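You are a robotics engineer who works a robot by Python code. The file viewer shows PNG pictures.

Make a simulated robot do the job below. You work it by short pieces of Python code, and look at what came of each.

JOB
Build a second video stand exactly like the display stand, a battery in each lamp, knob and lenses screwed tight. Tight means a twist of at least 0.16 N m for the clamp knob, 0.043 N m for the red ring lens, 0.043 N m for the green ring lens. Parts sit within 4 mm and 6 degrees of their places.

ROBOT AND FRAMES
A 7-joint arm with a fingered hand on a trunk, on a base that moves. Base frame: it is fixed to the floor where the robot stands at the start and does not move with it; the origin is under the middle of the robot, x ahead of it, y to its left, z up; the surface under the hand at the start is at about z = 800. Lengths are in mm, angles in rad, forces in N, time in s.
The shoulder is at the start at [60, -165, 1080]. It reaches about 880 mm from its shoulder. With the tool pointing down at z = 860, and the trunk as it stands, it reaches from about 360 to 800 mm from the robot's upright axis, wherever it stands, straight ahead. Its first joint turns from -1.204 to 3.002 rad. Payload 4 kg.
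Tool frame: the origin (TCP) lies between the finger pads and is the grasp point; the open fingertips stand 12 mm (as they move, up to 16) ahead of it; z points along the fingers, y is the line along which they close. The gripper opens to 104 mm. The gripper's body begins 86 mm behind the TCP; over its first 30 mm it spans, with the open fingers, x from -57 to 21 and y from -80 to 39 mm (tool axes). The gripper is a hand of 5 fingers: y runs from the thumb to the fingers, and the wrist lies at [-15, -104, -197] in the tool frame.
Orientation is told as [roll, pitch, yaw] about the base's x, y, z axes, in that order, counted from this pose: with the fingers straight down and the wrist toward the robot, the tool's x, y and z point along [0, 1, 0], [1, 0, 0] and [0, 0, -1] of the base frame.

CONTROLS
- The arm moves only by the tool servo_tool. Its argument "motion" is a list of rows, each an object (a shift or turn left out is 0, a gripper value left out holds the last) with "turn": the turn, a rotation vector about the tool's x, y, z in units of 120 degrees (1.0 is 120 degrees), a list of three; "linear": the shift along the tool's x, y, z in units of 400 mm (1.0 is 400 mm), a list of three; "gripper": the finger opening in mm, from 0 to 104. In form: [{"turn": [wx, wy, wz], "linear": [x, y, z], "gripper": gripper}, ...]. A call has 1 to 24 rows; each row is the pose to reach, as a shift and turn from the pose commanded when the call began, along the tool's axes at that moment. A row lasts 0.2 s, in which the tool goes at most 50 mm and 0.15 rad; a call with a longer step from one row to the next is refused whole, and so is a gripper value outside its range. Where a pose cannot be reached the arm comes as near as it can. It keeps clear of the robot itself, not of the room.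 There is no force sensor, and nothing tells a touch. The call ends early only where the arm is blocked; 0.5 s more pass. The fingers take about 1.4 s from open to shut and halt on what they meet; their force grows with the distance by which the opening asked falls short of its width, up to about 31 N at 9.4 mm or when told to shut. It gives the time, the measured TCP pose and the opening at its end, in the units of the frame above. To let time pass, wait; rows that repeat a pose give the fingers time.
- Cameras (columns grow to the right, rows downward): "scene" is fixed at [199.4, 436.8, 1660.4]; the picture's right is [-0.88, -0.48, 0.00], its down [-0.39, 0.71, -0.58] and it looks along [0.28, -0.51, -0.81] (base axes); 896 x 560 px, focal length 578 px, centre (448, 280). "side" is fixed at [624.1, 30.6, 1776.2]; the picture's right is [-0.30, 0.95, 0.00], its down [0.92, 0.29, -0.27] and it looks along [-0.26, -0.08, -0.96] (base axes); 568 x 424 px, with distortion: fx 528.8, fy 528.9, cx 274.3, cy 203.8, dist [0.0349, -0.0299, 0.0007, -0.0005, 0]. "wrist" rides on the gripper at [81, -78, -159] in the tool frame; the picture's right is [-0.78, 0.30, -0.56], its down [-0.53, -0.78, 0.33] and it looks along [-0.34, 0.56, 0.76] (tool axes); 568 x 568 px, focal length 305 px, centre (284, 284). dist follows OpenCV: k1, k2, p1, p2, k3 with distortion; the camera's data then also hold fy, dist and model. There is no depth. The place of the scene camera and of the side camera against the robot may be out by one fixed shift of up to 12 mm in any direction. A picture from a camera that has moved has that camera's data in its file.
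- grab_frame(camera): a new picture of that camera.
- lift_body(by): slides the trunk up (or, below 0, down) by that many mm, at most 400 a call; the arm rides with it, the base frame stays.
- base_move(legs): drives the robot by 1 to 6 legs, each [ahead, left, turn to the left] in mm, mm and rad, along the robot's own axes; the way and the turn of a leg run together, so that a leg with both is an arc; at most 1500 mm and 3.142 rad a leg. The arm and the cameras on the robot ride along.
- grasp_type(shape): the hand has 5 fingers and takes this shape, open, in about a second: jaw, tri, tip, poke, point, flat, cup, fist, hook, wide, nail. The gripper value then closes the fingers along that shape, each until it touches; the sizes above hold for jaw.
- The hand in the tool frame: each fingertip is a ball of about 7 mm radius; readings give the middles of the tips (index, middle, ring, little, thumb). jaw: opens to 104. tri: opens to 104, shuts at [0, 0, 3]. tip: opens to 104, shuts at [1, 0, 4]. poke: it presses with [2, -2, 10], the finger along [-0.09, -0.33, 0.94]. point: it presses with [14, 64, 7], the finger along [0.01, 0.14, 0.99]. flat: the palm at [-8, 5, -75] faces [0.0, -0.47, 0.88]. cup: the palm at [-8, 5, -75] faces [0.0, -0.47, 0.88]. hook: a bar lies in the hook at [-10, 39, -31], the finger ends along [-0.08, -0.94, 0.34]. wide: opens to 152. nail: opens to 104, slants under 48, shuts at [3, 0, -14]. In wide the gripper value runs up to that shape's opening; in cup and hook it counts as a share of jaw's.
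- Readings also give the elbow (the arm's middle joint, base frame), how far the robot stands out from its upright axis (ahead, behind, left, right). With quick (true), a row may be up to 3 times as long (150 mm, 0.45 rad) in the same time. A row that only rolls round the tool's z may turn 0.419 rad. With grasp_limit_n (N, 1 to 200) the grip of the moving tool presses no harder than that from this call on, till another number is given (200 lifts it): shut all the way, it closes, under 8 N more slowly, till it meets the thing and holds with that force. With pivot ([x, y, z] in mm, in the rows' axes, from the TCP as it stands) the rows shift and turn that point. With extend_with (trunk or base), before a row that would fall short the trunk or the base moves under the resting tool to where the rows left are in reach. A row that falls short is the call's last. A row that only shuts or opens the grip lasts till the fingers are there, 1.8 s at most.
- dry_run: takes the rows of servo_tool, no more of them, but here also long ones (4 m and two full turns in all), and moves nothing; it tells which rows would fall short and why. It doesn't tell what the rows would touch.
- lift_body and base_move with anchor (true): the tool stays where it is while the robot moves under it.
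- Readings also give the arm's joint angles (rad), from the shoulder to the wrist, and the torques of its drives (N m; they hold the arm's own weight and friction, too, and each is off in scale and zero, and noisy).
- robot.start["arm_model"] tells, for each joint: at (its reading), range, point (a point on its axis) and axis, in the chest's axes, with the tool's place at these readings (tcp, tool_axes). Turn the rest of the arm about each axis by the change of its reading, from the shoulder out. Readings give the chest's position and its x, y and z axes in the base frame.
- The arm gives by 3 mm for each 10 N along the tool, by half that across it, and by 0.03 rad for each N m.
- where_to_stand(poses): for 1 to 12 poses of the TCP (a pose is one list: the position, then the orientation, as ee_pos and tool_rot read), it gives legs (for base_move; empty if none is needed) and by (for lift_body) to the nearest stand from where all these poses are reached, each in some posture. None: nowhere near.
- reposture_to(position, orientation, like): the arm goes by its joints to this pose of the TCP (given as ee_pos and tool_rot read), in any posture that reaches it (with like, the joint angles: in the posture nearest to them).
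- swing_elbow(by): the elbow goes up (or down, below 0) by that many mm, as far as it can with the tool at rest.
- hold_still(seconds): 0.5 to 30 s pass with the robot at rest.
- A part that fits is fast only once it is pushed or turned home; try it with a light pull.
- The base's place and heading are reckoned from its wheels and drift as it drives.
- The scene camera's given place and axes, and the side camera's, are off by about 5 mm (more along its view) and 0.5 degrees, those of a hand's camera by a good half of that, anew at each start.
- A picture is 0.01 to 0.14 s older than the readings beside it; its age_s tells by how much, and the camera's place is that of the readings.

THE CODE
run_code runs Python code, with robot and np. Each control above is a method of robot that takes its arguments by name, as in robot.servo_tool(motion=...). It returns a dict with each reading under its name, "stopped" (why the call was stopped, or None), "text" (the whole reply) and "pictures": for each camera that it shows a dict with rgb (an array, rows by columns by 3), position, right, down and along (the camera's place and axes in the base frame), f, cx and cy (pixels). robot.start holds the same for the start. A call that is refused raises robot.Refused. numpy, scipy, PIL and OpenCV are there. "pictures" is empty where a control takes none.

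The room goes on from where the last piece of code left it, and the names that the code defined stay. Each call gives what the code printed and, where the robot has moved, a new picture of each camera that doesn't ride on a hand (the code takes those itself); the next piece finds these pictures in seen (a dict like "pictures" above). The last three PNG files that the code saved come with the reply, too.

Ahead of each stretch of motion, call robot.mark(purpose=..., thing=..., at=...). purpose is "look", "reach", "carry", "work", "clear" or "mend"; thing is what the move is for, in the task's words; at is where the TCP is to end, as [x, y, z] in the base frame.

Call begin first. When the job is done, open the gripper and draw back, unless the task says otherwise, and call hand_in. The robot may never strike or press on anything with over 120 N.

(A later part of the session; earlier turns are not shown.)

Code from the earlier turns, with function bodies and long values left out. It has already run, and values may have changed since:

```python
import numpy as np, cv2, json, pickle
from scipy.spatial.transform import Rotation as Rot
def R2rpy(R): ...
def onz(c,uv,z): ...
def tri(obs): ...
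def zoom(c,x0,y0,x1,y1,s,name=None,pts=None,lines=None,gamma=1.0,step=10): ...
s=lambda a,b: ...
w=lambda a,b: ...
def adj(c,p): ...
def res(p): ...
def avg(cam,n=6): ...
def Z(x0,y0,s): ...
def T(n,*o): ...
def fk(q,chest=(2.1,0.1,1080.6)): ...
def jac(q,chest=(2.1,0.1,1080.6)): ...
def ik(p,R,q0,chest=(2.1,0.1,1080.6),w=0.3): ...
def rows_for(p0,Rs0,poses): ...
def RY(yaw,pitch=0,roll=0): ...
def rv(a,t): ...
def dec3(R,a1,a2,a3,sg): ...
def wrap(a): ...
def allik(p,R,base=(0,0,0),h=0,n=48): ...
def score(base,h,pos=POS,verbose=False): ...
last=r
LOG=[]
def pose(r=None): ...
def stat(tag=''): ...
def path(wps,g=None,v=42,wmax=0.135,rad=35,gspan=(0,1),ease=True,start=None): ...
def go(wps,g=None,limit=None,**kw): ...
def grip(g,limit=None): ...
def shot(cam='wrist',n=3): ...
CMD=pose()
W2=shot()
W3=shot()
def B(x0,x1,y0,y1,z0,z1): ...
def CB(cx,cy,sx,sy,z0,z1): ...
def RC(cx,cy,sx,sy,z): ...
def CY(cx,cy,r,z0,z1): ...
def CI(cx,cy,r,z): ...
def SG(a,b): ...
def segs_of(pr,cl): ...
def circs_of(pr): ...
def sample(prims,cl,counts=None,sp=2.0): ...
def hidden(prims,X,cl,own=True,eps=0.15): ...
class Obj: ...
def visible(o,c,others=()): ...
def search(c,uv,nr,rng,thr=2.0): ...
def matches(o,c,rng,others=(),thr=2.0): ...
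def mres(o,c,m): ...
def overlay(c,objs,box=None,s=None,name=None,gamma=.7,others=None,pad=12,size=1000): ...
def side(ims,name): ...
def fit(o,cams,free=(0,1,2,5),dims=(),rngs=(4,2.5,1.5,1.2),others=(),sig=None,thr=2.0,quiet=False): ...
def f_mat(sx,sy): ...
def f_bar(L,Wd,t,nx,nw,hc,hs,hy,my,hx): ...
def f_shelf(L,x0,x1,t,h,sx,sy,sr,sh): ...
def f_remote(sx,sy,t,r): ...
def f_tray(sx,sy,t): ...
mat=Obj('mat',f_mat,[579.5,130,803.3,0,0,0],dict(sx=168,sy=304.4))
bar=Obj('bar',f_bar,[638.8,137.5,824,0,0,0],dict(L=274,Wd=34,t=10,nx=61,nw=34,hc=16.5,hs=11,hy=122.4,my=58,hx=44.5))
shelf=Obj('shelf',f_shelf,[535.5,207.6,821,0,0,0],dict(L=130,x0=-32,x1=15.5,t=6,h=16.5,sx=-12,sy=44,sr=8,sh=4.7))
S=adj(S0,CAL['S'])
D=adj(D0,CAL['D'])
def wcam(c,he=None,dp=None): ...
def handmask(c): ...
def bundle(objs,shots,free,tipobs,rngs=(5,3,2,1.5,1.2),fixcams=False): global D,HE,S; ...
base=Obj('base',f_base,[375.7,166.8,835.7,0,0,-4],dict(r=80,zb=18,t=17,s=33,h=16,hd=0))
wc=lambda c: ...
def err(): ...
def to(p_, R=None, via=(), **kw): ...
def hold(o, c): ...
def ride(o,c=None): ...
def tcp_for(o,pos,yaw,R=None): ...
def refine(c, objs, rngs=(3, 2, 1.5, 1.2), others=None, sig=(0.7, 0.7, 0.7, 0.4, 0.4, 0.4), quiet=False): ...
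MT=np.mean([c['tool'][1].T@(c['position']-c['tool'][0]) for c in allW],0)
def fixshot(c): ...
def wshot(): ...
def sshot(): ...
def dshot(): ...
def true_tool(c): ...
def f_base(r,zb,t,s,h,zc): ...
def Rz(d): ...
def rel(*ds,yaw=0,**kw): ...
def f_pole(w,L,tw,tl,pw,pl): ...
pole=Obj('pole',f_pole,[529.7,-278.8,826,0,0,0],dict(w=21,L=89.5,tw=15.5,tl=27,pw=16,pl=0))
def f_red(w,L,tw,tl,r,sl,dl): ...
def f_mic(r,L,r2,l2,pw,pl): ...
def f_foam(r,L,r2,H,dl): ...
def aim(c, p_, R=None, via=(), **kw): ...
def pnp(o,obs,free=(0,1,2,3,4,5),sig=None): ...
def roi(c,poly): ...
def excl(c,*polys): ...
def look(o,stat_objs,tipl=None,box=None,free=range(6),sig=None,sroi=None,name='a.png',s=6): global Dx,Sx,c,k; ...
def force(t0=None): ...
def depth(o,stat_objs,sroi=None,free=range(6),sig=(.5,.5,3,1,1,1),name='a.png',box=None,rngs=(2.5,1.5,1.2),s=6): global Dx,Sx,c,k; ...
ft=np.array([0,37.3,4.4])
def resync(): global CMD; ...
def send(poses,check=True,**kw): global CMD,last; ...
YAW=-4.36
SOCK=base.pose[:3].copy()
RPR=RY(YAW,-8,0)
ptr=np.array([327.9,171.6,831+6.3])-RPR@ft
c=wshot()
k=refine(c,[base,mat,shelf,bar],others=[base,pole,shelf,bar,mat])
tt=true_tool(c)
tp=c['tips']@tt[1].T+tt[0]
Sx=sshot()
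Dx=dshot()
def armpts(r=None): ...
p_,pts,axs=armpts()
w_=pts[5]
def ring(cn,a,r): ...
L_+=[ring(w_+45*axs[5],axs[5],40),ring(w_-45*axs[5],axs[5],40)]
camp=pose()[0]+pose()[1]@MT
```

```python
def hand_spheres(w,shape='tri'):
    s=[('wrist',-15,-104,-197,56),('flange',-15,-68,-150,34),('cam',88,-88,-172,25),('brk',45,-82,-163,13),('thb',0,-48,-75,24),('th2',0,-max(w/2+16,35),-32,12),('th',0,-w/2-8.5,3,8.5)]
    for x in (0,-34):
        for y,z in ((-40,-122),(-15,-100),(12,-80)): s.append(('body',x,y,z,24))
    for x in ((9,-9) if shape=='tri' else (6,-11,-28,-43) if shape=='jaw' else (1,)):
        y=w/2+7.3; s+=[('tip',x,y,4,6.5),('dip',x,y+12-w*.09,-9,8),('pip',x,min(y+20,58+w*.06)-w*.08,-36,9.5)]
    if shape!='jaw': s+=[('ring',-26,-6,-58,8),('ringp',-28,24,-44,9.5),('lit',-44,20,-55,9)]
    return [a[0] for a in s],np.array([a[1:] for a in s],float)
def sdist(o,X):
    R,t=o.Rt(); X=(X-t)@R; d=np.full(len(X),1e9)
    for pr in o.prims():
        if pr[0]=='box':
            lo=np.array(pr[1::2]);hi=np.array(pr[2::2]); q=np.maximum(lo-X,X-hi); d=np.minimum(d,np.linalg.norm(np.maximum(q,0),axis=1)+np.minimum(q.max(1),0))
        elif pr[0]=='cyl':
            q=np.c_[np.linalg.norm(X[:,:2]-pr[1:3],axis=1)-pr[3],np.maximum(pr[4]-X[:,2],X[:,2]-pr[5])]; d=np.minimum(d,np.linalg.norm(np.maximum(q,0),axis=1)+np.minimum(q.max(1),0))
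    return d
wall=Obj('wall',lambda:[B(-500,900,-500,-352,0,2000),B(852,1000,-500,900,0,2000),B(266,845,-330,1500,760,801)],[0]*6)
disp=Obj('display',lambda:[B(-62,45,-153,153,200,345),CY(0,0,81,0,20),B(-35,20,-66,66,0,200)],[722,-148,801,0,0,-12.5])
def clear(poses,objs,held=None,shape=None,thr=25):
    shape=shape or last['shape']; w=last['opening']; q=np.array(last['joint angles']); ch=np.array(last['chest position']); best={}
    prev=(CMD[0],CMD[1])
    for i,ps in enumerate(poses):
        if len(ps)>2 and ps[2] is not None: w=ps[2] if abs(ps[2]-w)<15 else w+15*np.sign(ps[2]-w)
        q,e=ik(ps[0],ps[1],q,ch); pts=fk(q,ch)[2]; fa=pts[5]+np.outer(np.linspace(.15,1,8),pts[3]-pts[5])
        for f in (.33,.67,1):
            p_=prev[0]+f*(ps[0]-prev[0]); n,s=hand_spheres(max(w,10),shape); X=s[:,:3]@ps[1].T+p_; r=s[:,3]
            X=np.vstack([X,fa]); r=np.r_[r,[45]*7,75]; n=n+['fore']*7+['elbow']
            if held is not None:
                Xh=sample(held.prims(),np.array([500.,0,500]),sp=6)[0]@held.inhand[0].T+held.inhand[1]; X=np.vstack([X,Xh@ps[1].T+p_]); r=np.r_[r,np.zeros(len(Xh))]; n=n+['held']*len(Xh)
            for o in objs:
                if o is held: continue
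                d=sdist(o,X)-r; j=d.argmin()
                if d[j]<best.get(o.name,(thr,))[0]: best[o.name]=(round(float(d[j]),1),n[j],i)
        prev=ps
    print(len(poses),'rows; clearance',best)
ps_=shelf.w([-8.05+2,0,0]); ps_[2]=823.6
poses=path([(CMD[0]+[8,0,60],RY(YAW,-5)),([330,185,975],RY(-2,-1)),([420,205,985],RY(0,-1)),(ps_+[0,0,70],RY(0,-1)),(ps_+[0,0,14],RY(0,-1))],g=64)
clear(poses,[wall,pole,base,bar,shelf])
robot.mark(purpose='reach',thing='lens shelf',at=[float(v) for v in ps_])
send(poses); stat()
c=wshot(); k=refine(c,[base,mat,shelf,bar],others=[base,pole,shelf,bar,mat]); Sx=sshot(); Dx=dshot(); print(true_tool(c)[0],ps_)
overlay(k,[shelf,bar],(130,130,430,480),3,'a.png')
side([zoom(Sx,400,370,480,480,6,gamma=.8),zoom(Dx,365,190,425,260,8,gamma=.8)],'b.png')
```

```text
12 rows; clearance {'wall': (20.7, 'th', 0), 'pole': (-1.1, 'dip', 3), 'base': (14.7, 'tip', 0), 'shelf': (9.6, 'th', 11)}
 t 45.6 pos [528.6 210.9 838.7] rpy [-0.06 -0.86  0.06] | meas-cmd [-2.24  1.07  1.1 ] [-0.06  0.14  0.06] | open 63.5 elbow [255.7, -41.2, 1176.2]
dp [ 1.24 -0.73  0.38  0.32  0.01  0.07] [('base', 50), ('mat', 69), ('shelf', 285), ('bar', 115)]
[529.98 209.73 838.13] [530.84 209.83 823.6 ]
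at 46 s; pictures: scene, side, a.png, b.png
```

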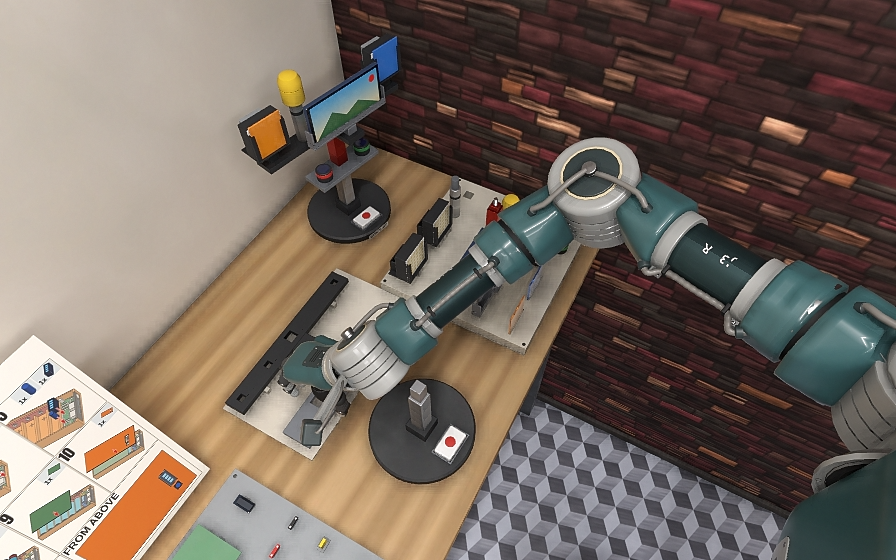

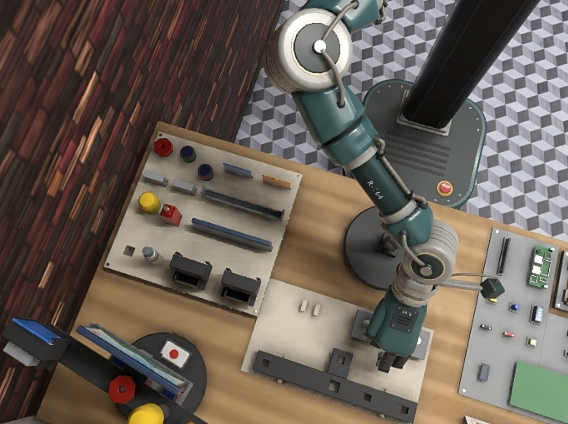

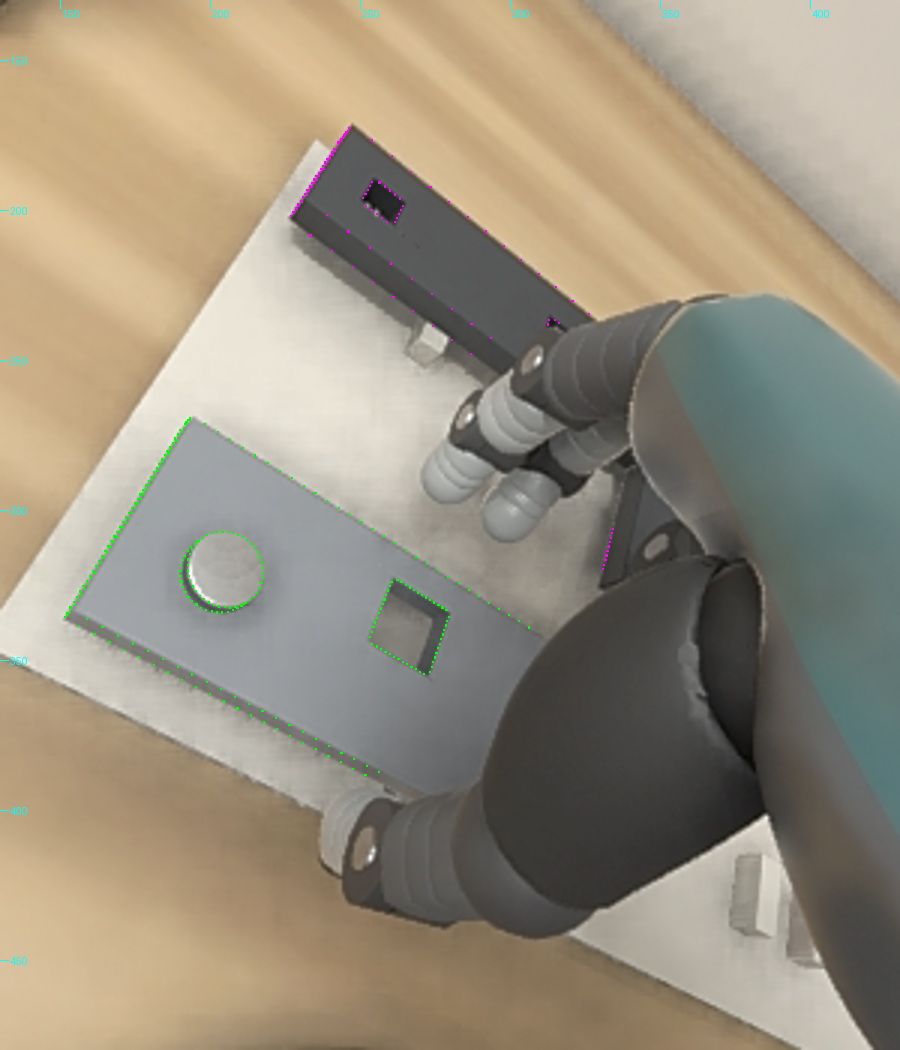

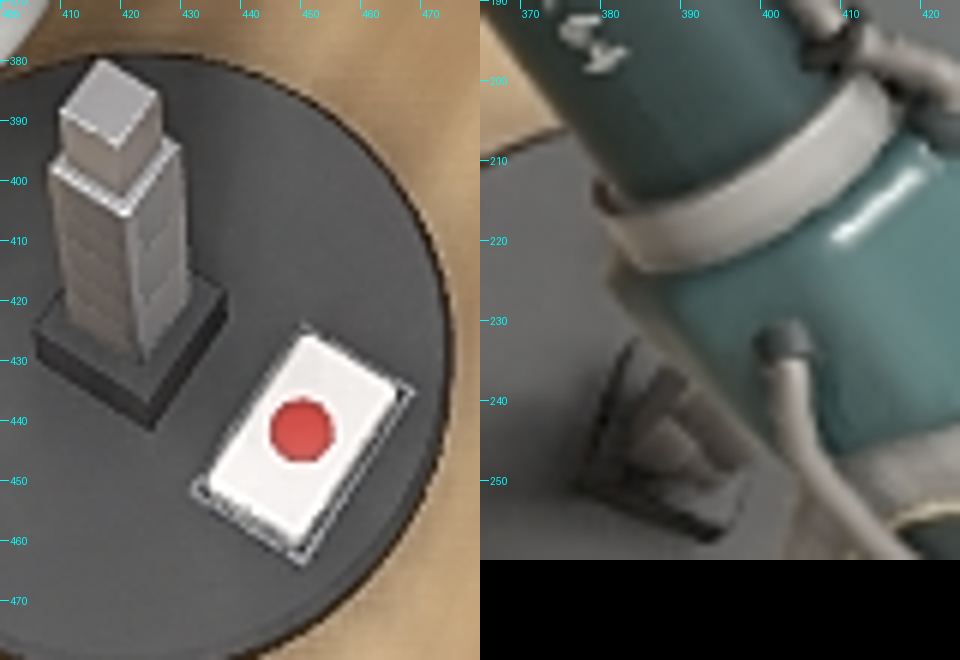

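```python
def safe(poses,objs,held=None,minc=2,ignore=(),shape=None):
    import io,contextlib
    b=io.StringIO()
    with contextlib.redirect_stdout(b): clear(poses,objs,held,shape)
    t=b.getvalue(); print(t.strip()); d=eval(t[t.index('{'):])
    bad={k_:v for k_,v in d.items() if v[0]<minc and k_ not in ignore}
    if bad: raise RuntimeError('too close %s; nothing moved'%bad)
    return poses
Sx['cam']='scene'
b2=Obj('base',base.f,base.pose,base.dims); fit(b2,[excl(Sx,[(360,360),(412,360),(400,402),(360,405)])],free=(0,1,5),rngs=(2,1.5,1.2),others=[pole])
fit(pole,[Sx],free=(0,1,2,5),rngs=(2,1.5,1.2),others=[base],sig=[.5,.5,1,1])
fit(shelf,[k,wc(W3),wc(W2),S,D],free=(0,1,2,5),dims=('t','sh','h'),rngs=(1.5,1.2))
overlay(k,[shelf],(140,260,330,410),6,'a.png')
```

```text
base [378.43 168.54 836.57   0.     0.    -4.5 ] {'r': 79.76, 'zb': 22.76, 't': 10.26, 's': 33.39, 'h': 16.97, 'zc': 19.99} sd [0.12 0.11 0.8 ] [('sc', 205, 0.09)]
pole [378.54 168.54 836.58   0.     0.    -5.53] {'w': 21.25, 'L': 90.61, 'tw': 15.48, 'tl': 26.82, 'pw': 15.6, 'pl': 18.0} sd [0.23 0.3  0.79 0.94] [('sc', 189, 0.19)]
shelf [536.96 209.85 822.78   0.     0.    -0.05] {'L': 129.71, 'x0': -32.2, 'x1': 16.11, 't': 6.67, 'h': 16.72, 'sx': -12.01, 'sy': 44.01, 'sr': 7.78, 'sh': 4.2} sd [0.06 0.03 0.12 0.05 0.21 0.19 0.12] [('wr', 285, 0.19), ('wr', 274, 0.11), ('wr', 179, 0.1), ('sc', 267, 0.12), ('si', 238, 0.22)]
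at 46 s; pictures: a.png
```

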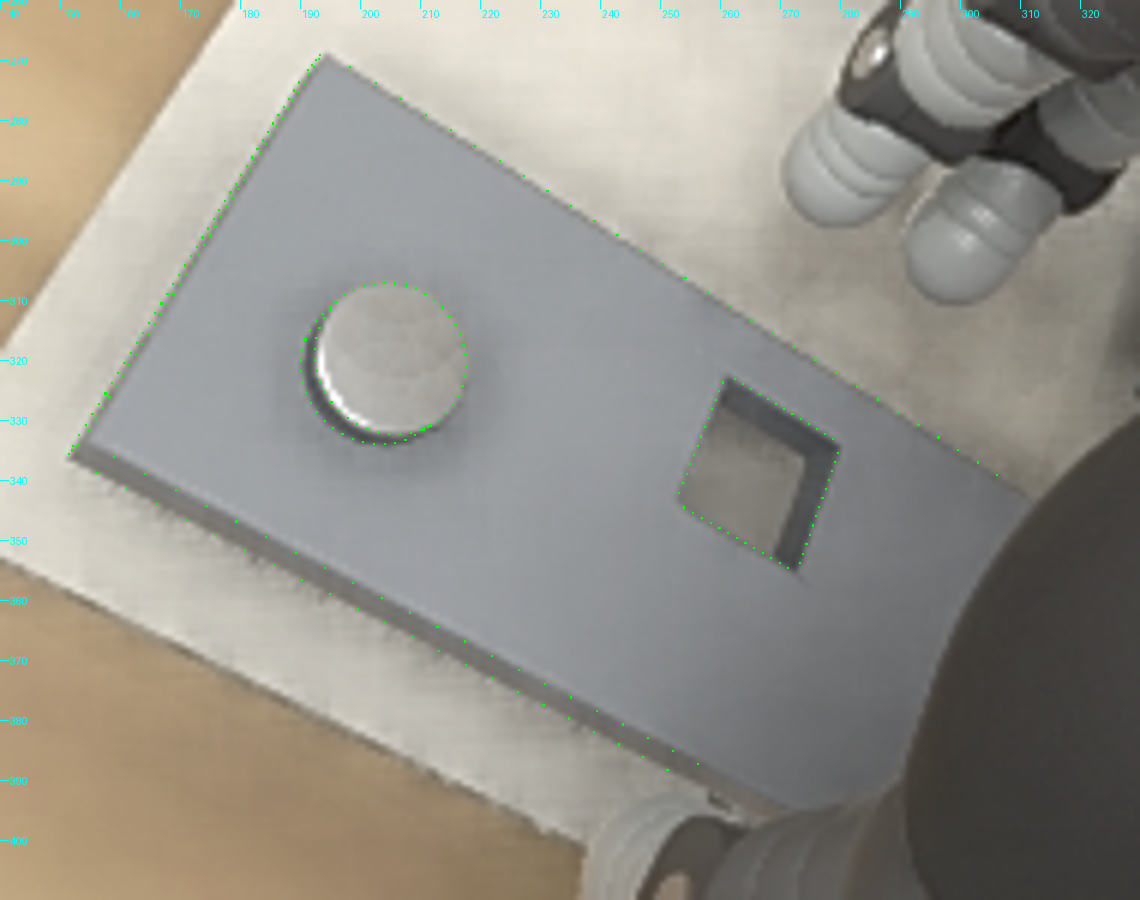

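```python
shelf.dims['t']=7
aim(c,[530.7,209.7,822.7],RY(0,-1),g=60,v=8)
c=wshot(); k=refine(c,[mat,shelf,bar]); tt=true_tool(c); print(c['tips']@tt[1].T+tt[0])
```

```text
t 47.1 pos [530.7 209.6 822.8] rpy [-0.06 -0.86  0.06] | meas-cmd [-0.86 -0.21  0.63] [0.19 0.32 0.21] | open 59.4 elbow [256.9, -38.1, 1163.0]
dp [-0.   -0.06 -0.46 -0.02  0.11  0.01] [('mat', 65), ('shelf', 289), ('bar', 113)]
[[568.77 218.49 818.73]
 [568.1  200.89 818.33]
 [523.16 184.68 876.67]
 [523.08 173.99 883.98]
 [494.98 209.92 818.39]]
at 47 s; pictures: scene, side
```

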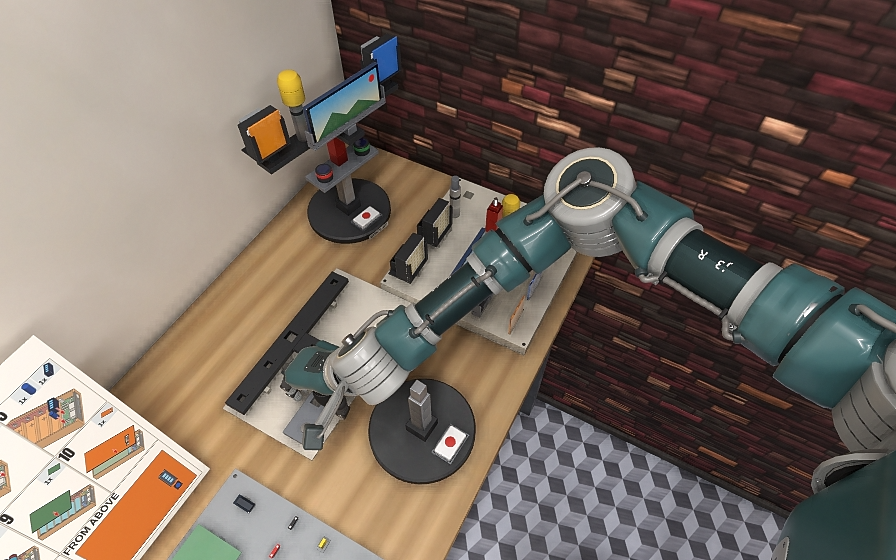

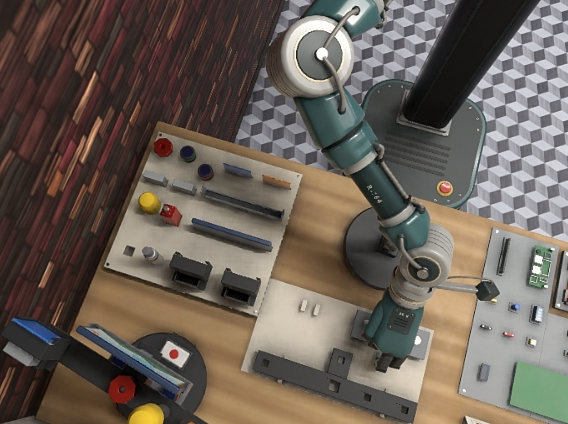

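```python
grip(0,limit=20)
c=wshot(); k=refine(c,[mat,bar]); fit(shelf,[k],free=range(6),rngs=(4,2.5,1.5,1.2),sig=[3,1,.7,1,1,2]); hold(shelf,c)
overlay(k,[shelf],(140,240,350,430),5,'a.png')
```

```text
grip t 48.6 pos [530.6 209.9 822.7] rpy [-0.06 -0.86  0.06] | meas-cmd [-0.96  0.09  0.53] [0.19 0.32 0.21] | open 40.4 elbow [256.9, -38.1, 1163.0]
   tips [[8.2, 27.2, 4.4], [-8.6, 27.7, 4.5], [-25.3, -7.3, -61.1], [-36.4, -8.3, -65.3], [-0.3, -29.4, 3.4]]
dp [ 0.21 -0.28 -0.85  0.    0.    0.  ] [('mat', 66), ('bar', 113)]
shelf [538.18 209.81 822.66  -0.34  -0.05  -0.31] {'L': 129.71, 'x0': -32.2, 'x1': 16.11, 't': 7.0, 'h': 16.72, 'sx': -12.01, 'sy': 44.01, 'sr': 7.78, 'sh': 4.2} sd [0.15 0.07 0.26 0.27 0.4  0.14] [('wr', 279, 0.18)]
in hand shelf [ 0.06  6.5  -0.85] [-0.34  0.78 -0.36]
at 49 s; pictures: scene, side, a.png
```

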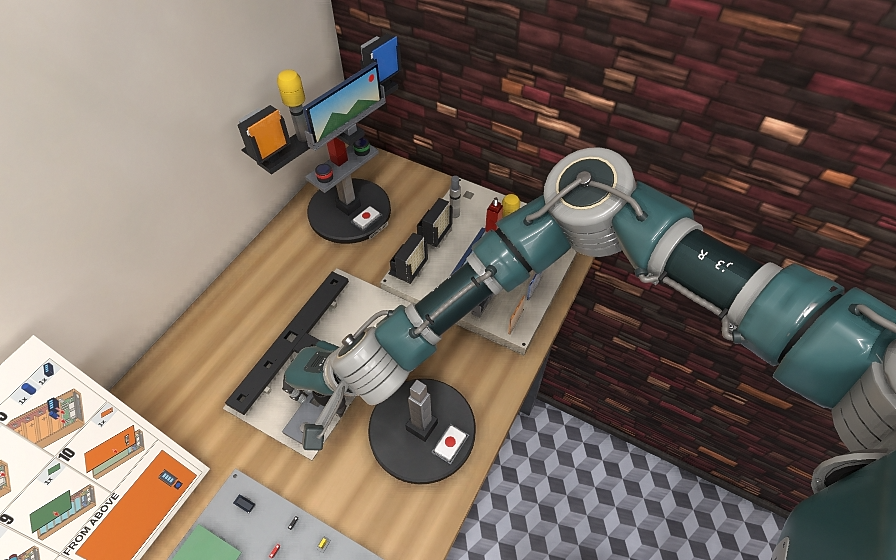

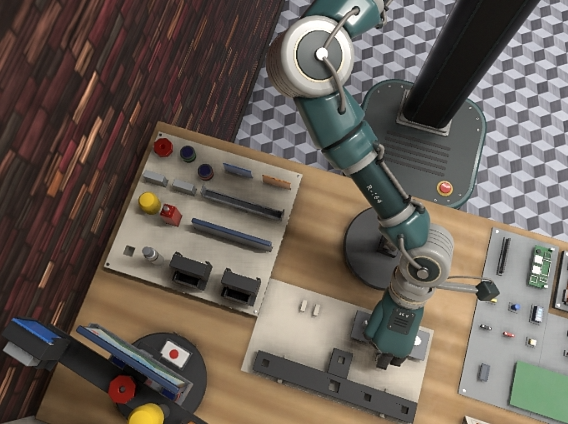

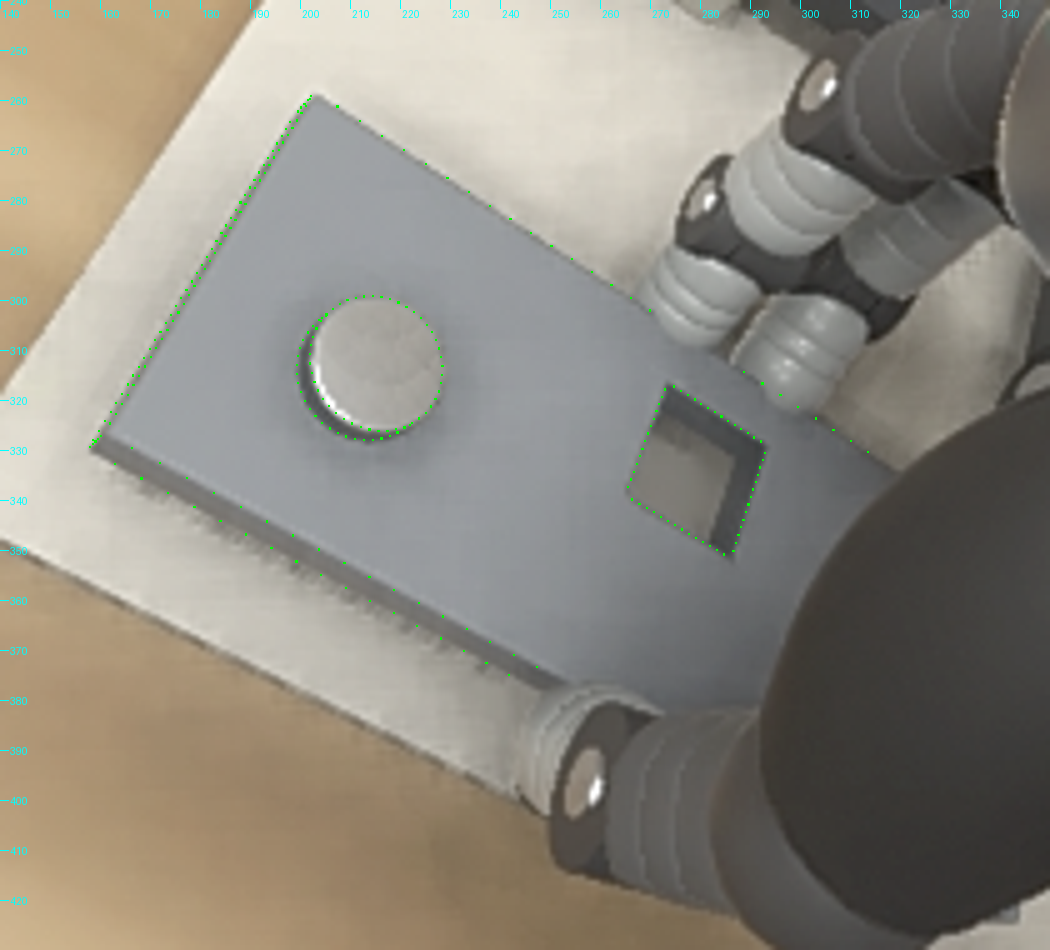

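```python
YAW=-4.5; base.pose[:]=[378.45,168.52,836.57,0,0,YAW]; SOCK=base.pose[:3].copy(); pole.pose[:]=[*SOCK,0,0,YAW]
pt,Rt=tcp_for(shelf,SOCK+[0,0,90.6+7],YAW); print(pt,np.degrees(R2rpy(Rt)))
p_=CMD[0].copy()
poses=safe(path([(p_+[0,0,60],CMD[1]),(pt+[70,15,70],Rt),(pt+[0,0,66],Rt),(pt+[0,0,32],Rt)],v=38),[wall,pole,bar],held=shelf)
robot.mark(purpose='carry',thing='lens shelf',at=[float(v) for v in pt])
send(poses); stat()
look(shelf,[base,pole,mat,bar],[0,0,-7],(140,240,350,430),s=5)
overlay(Sx,[shelf,pole],(370,330,480,450),9,'b.png')
```

```text
[371.98 168.94 933.23] [ 0.33 -0.78 -4.14]
10 rows; clearance {'wall': (15.5, 'th', 0), 'pole': (8.9, 'tip', 9)}
 t 51.0 pos [373.2 170.7 964.4] rpy [ 0.69 -0.57 -4.07] | meas-cmd [ 1.22  1.76 -0.83] [0.37 0.18 0.08] | open 38.9 elbow [192.1, -137.9, 1247.2]
dp [ 0.53  0.03  0.13 -0.03 -0.    0.09] [('base', 196), ('pole', 87), ('mat', 61), ('bar', 238)]
shelf [380.59 170.59 965.09   1.07   0.08  -3.98] {'L': 129.71, 'x0': -32.2, 'x1': 16.11, 't': 7.0, 'h': 16.72, 'sx': -12.01, 'sy': 44.01, 'sr': 7.78, 'sh': 4.2} sd [0.15 0.07 0.25 0.29 0.39 0.15] [('wr', 280, 0.17)]
tool [374.15 170.61 964.41] cmd [371.98 168.94 965.23] torq [13.52, -1.6, 7.58, -0.51, -0.74, -0.12, 0.15]
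tip [380.59 170.72 958.09]
at 51 s; pictures: scene, side, a.png, b.png
```

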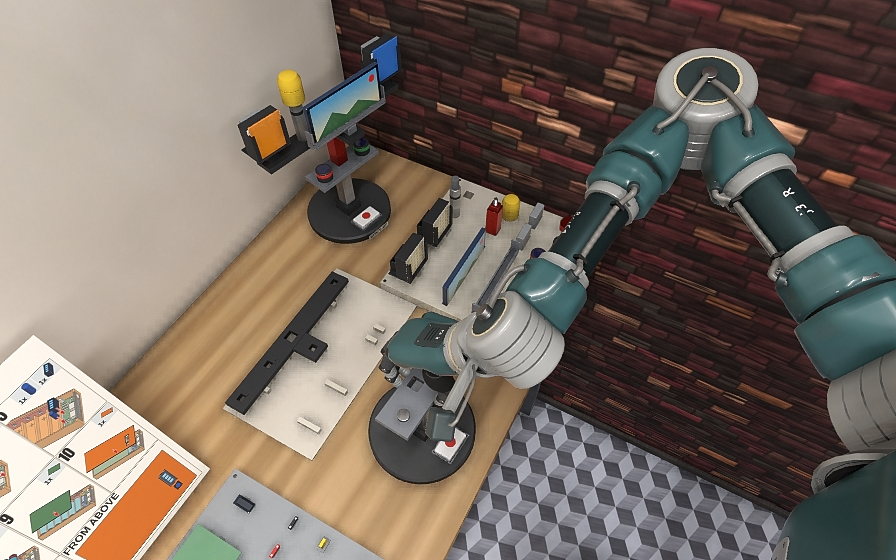

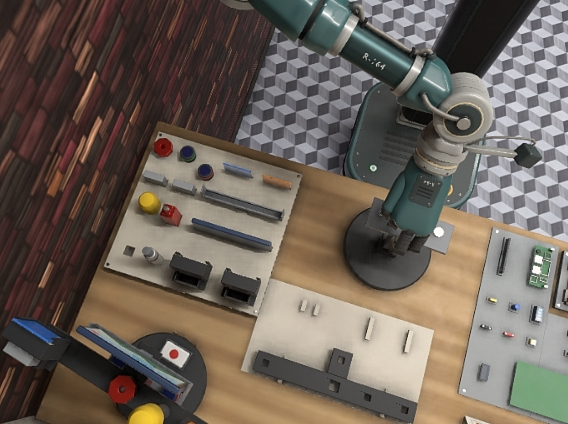

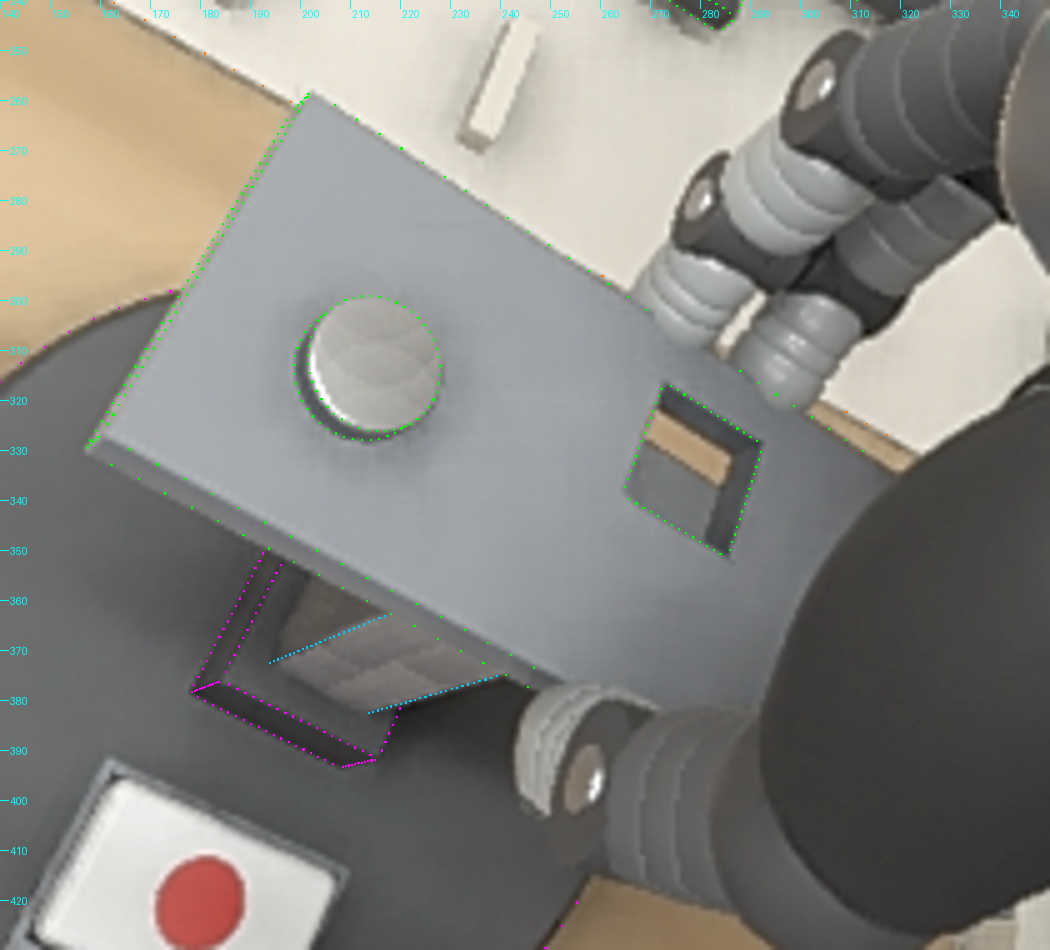

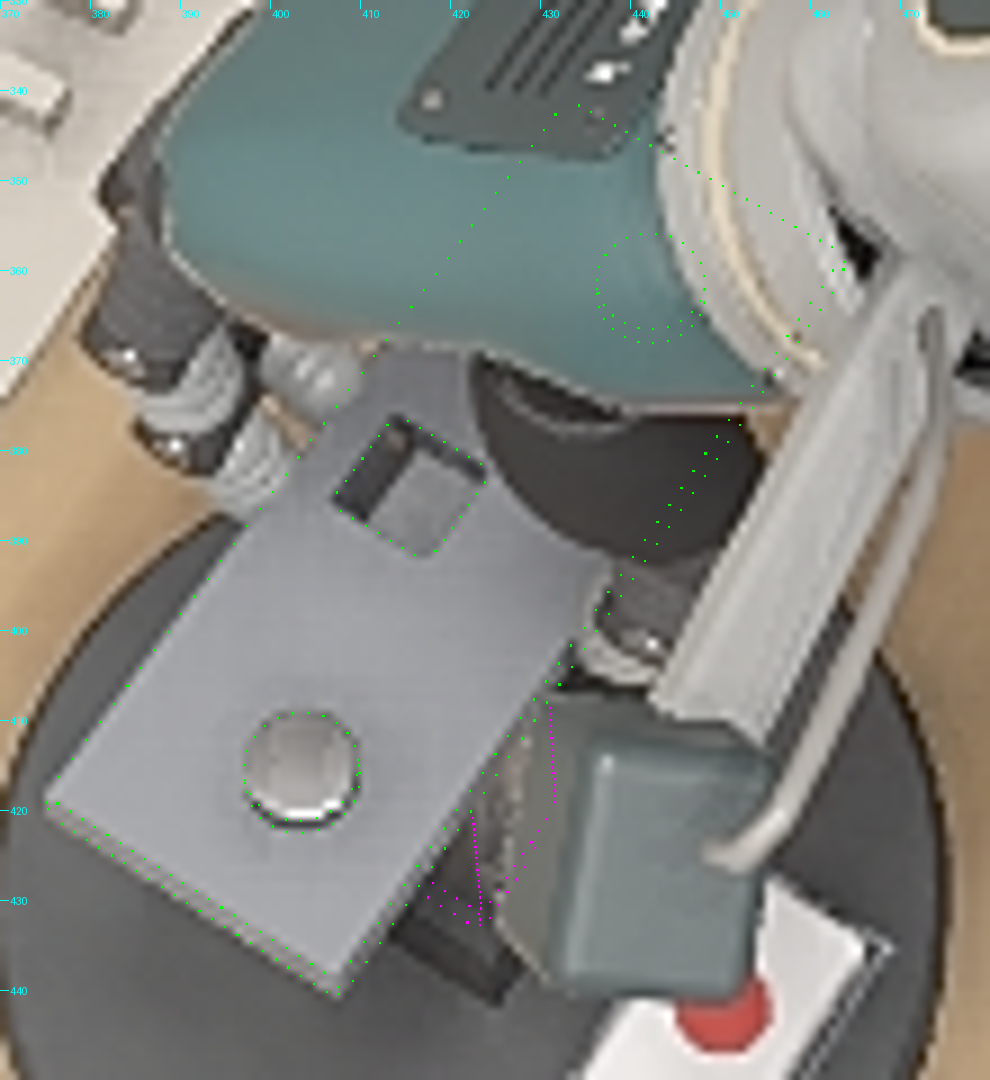

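```python
def align(o,local,target,yaw,dz=None,rot=True,v=3,extra=(0,0,0),gain=1.0):
    # shift the command so that point `local` of the held part comes over target (xy), with height change dz; also right the part
    Ro,t=o.Rt(); tip=o.w(local); dR=Rz(yaw)@Ro.T if rot else np.eye(3)
    tp=true_tool(c)[0]; d=np.array([target[0]-tip[0],target[1]-tip[1],0.])*gain+extra
    d=d-(dR-np.eye(3))@(tip-tp); dz=np.atleast_1d(dz if dz is not None else 0)
    print('correct',d,np.degrees(Rot.from_matrix(dR).as_rotvec()))
    return go([(CMD[0]+d+[0,0,z],dR@CMD[1]) for z in dz],v=v,rad=1)
hold(shelf,c)
robot.mark(purpose='work',thing='lens shelf',at=[float(v) for v in pt])
align(shelf,[0,0,-7],SOCK,YAW,[-2.5])
look(shelf,[base,pole,mat,bar],[0,0,-7],(200,270,330,400),s=8,sroi=[(370,420),(408,372),(421,372),(433,398),(408,443)])
overlay(Sx,[shelf,pole],(395,365,440,410),14,'b.png')
```

```text
in hand shelf [ 0.42  6.43 -0.6 ] [ 0.42  0.7  -0.07]
correct [-2.14 -2.02  0.  ] [-1.07 -0.   -0.52]
 t 52.0 pos [371.2 168.5 962.1] rpy [-0.63 -0.74 -4.47] | meas-cmd [ 1.36  1.59 -0.63] [0.11 0.11 0.18] | open 39.3 elbow [197.2, -136.3, 1243.3]
dp [ 0.71 -0.05 -0.48 -0.01  0.02  0.01] [('base', 185), ('pole', 50), ('mat', 52), ('bar', 244)]
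shelf [378.35 168.05 962.6   -0.08  -0.07  -6.48] {'L': 129.71, 'x0': -32.2, 'x1': 16.11, 't': 7.0, 'h': 16.72, 'sx': -12.01, 'sy': 44.01, 'sr': 7.78, 'sh': 4.2} sd [0.13 0.07 0.23 0.27 0.39 0.14] [('wr', 278, 0.19), ('sc', 145, 0.16)]
tool [372.07 167.79 961.94] cmd [369.84 166.91 962.73] torq [12.81, -2.43, 7.45, -0.64, -0.8, -0.16, 0.15]
tip [378.35 168.04 955.6 ]
at 52 s; pictures: scene, side, a.png, b.png
```

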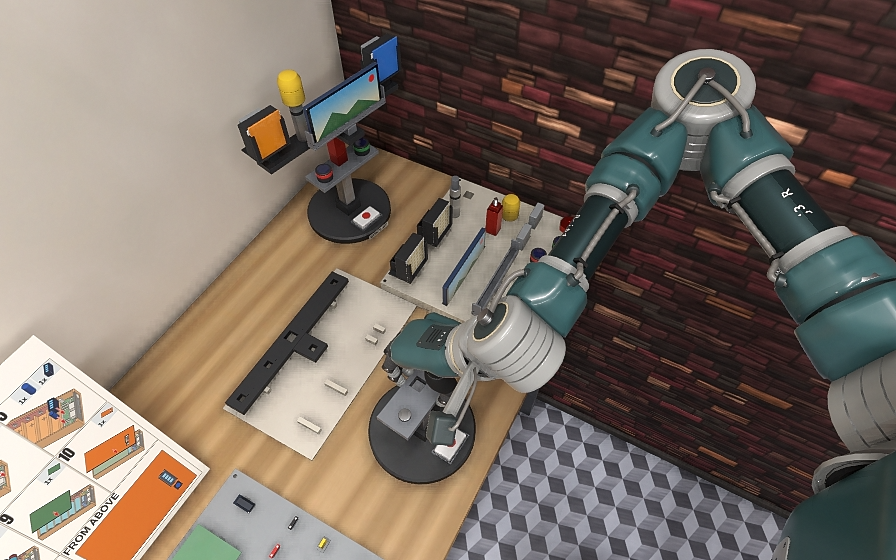

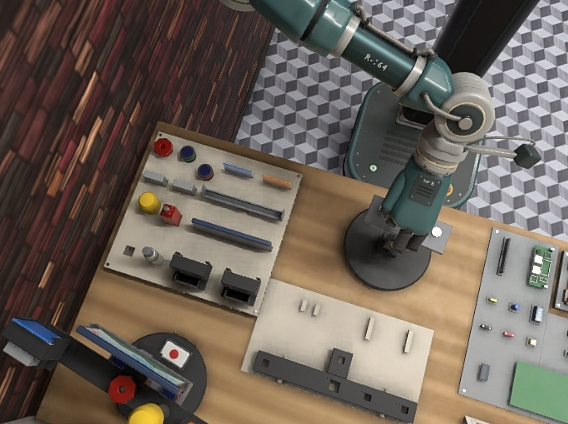

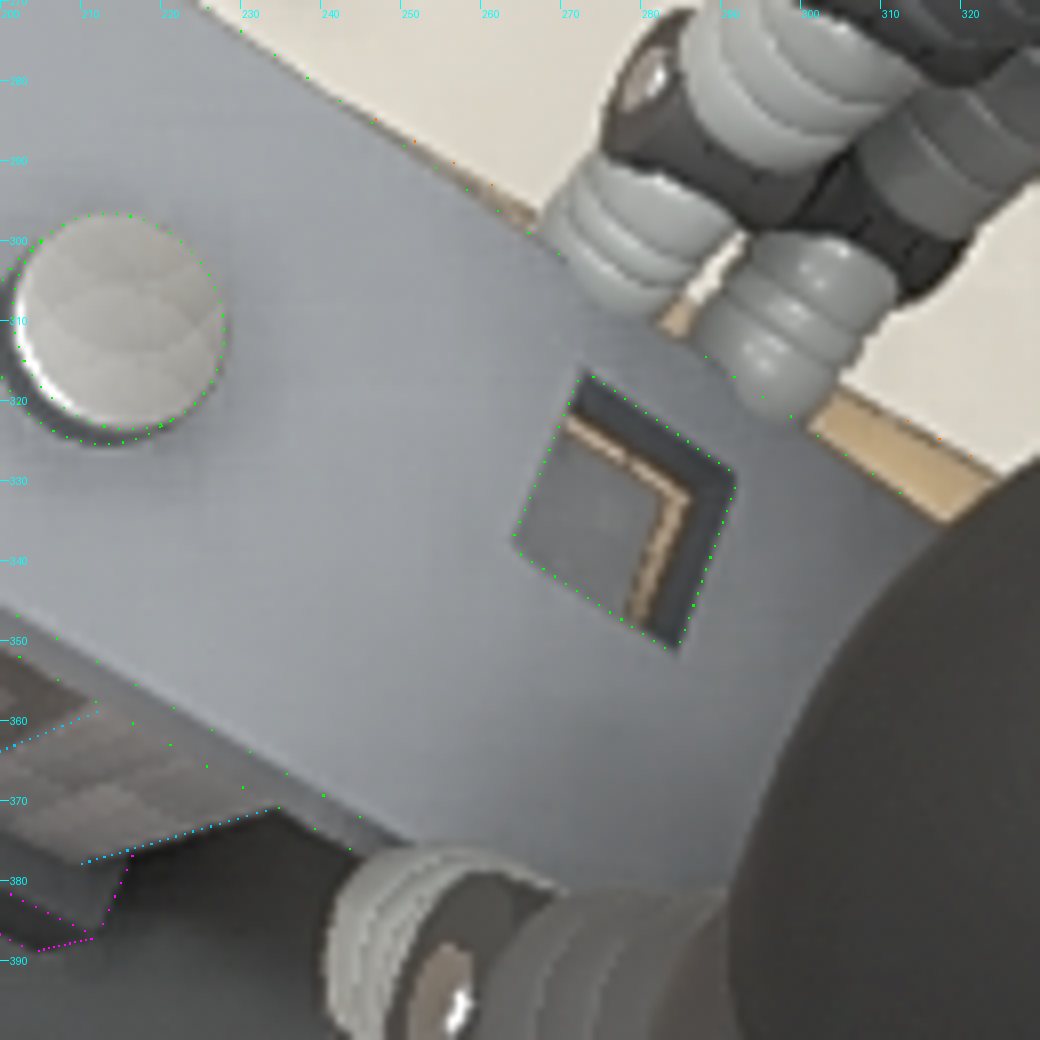

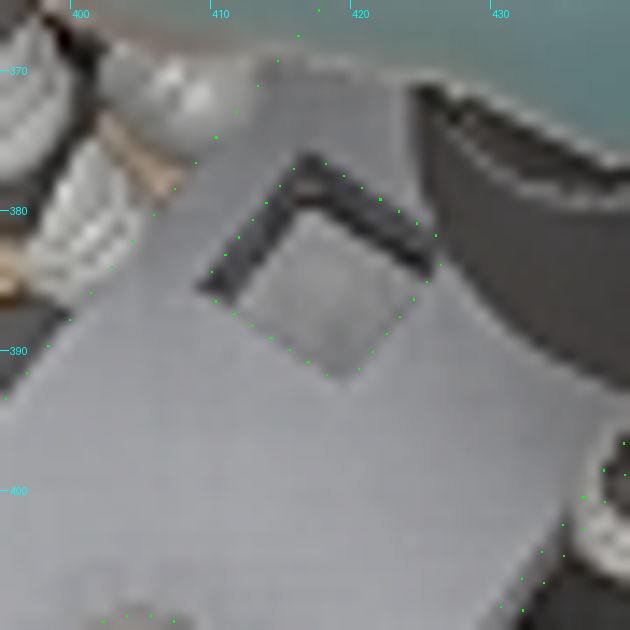

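```python
hold(shelf,c); print(last['fingertips']); TQ0=np.array(last['joint torques'])
align(shelf,[0,0,-7],SOCK,YAW,[-.5,-9])
look(shelf,[base,pole,mat,bar],[0,0,-7],(200,270,330,400),s=8); print(force(),last['fingertips'])
```

```text
in hand shelf [ 0.74  6.24 -0.59] [ 0.52  0.67 -1.97]
[[7.9, 28.1, 3.8], [-7.8, 26.9, 4.3], [-24.8, -3.6, -65.7], [-36.9, -4.9, -70.8], [1.2, -29.8, 2.6]]
correct [0.12 0.26 0.01] [0.09 0.06 1.98]
 t 53.4 pos [370.9 167.7 954.4] rpy [-0.46 -0.74 -2.69] | meas-cmd [0.95 0.53 0.67] [ 0.19  0.05 -0.02] | open 39.3 elbow [192.0, -141.4, 1237.5]
dp [ 0.08  0.49 -0.51 -0.04  0.09  0.03] [('base', 188), ('pole', 47), ('mat', 51), ('bar', 239)]
shelf [377.46 168.36 955.18   0.48   2.09  -4.71] {'L': 129.71, 'x0': -32.2, 'x1': 16.11, 't': 7.0, 'h': 16.72, 'sx': -12.01, 'sy': 44.01, 'sr': 7.78, 'sh': 4.2} sd [0.2  0.08 0.33 0.39 0.48 0.17] [('wr', 282, 0.23)]
tool [371.65 167.85 954.03] cmd [369.95 167.17 953.73] torq [11.84, -0.94, 6.15, -0.66, -0.43, -0.52, 0.09]
tip [377.21 168.44 948.18]
[1.73 3.44 0.99] [[8.9, 28.6, 4.2], [-7.8, 26.9, 4.3], [-24.8, -3.6, -65.7], [-36.9, -4.9, -70.8], [1.5, -29.7, 3.2]]
at 53 s; pictures: scene, side, a.png
```

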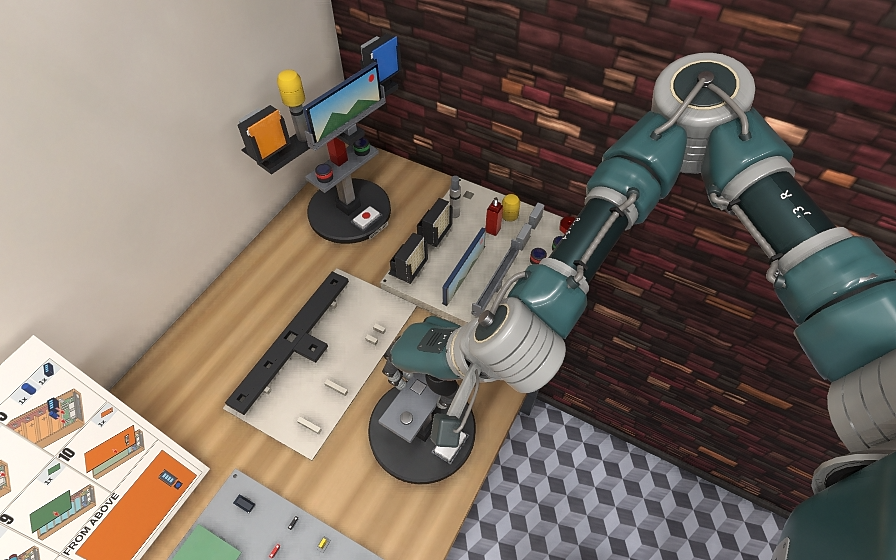

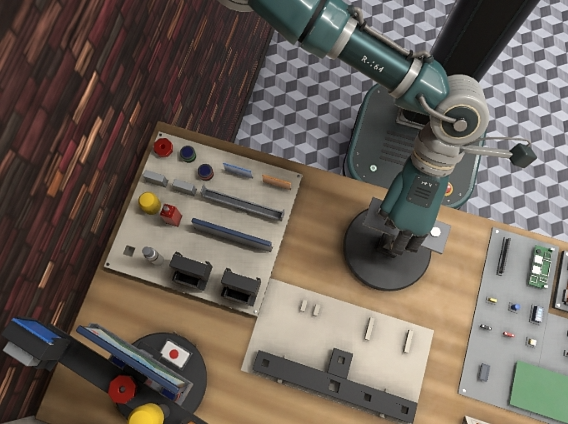

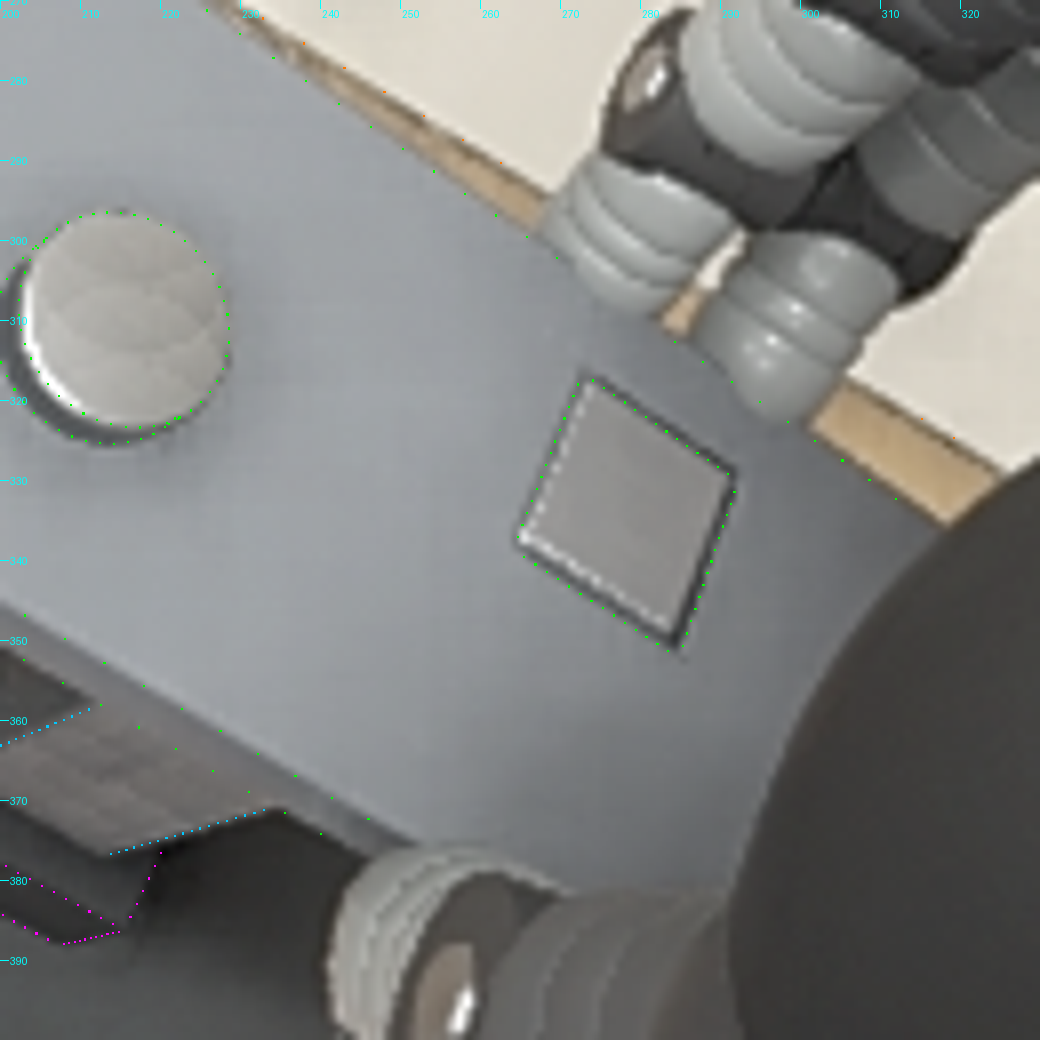

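```python
TQ0=np.array(last['joint torques'])
rel([.3,0,-16],[.3,0,-26.5],v=5); print(force())
shelf.pose[:]=[*SOCK[:2],935,0,0,YAW]
depth(shelf,[base,pole,mat,bar],sroi=[(374,425),(405,385),(418,398),(433,404),(410,450)],box=(140,240,350,430),s=5,sig=(.5,.5,3,2,2,1)); print(last['fingertips'])
```

```text
t 55.1 pos [371.5 167.6 932.9] rpy [-0.4  -0.97 -2.75] | meas-cmd [1.25 0.43 5.67] [ 0.24 -0.19 -0.07] | open 39.3 elbow [198.8, -135.9, 1231.1]
[-3.24 -2.67 13.75]
dp [ 0.2   0.94 -0.29 -0.04  0.01  0.02] [('base', 184), ('pole', 89), ('mat', 62), ('bar', 238)]
shelf [378.46 168.69 934.27   0.46  -0.18  -3.03] {'L': 129.71, 'x0': -32.2, 'x1': 16.11, 't': 7.0, 'h': 16.72, 'sx': -12.01, 'sy': 44.01, 'sr': 7.78, 'sh': 4.2} sd [0.17 0.08 0.34 0.33 0.44 0.16] [('wr', 244, 0.21), ('sc', 107, 0.17)]
tool [372.05 168.78 932.65] cmd [370.25 167.17 927.23] F [-3.24 -2.67 13.75]
[[7.9, 27.1, 3.6], [-7.8, 26.9, 4.3], [-24.8, -3.6, -65.7], [-36.9, -4.9, -70.8], [0.1, -29.6, 3.2]]
at 55 s; pictures: scene, side, a.png
```

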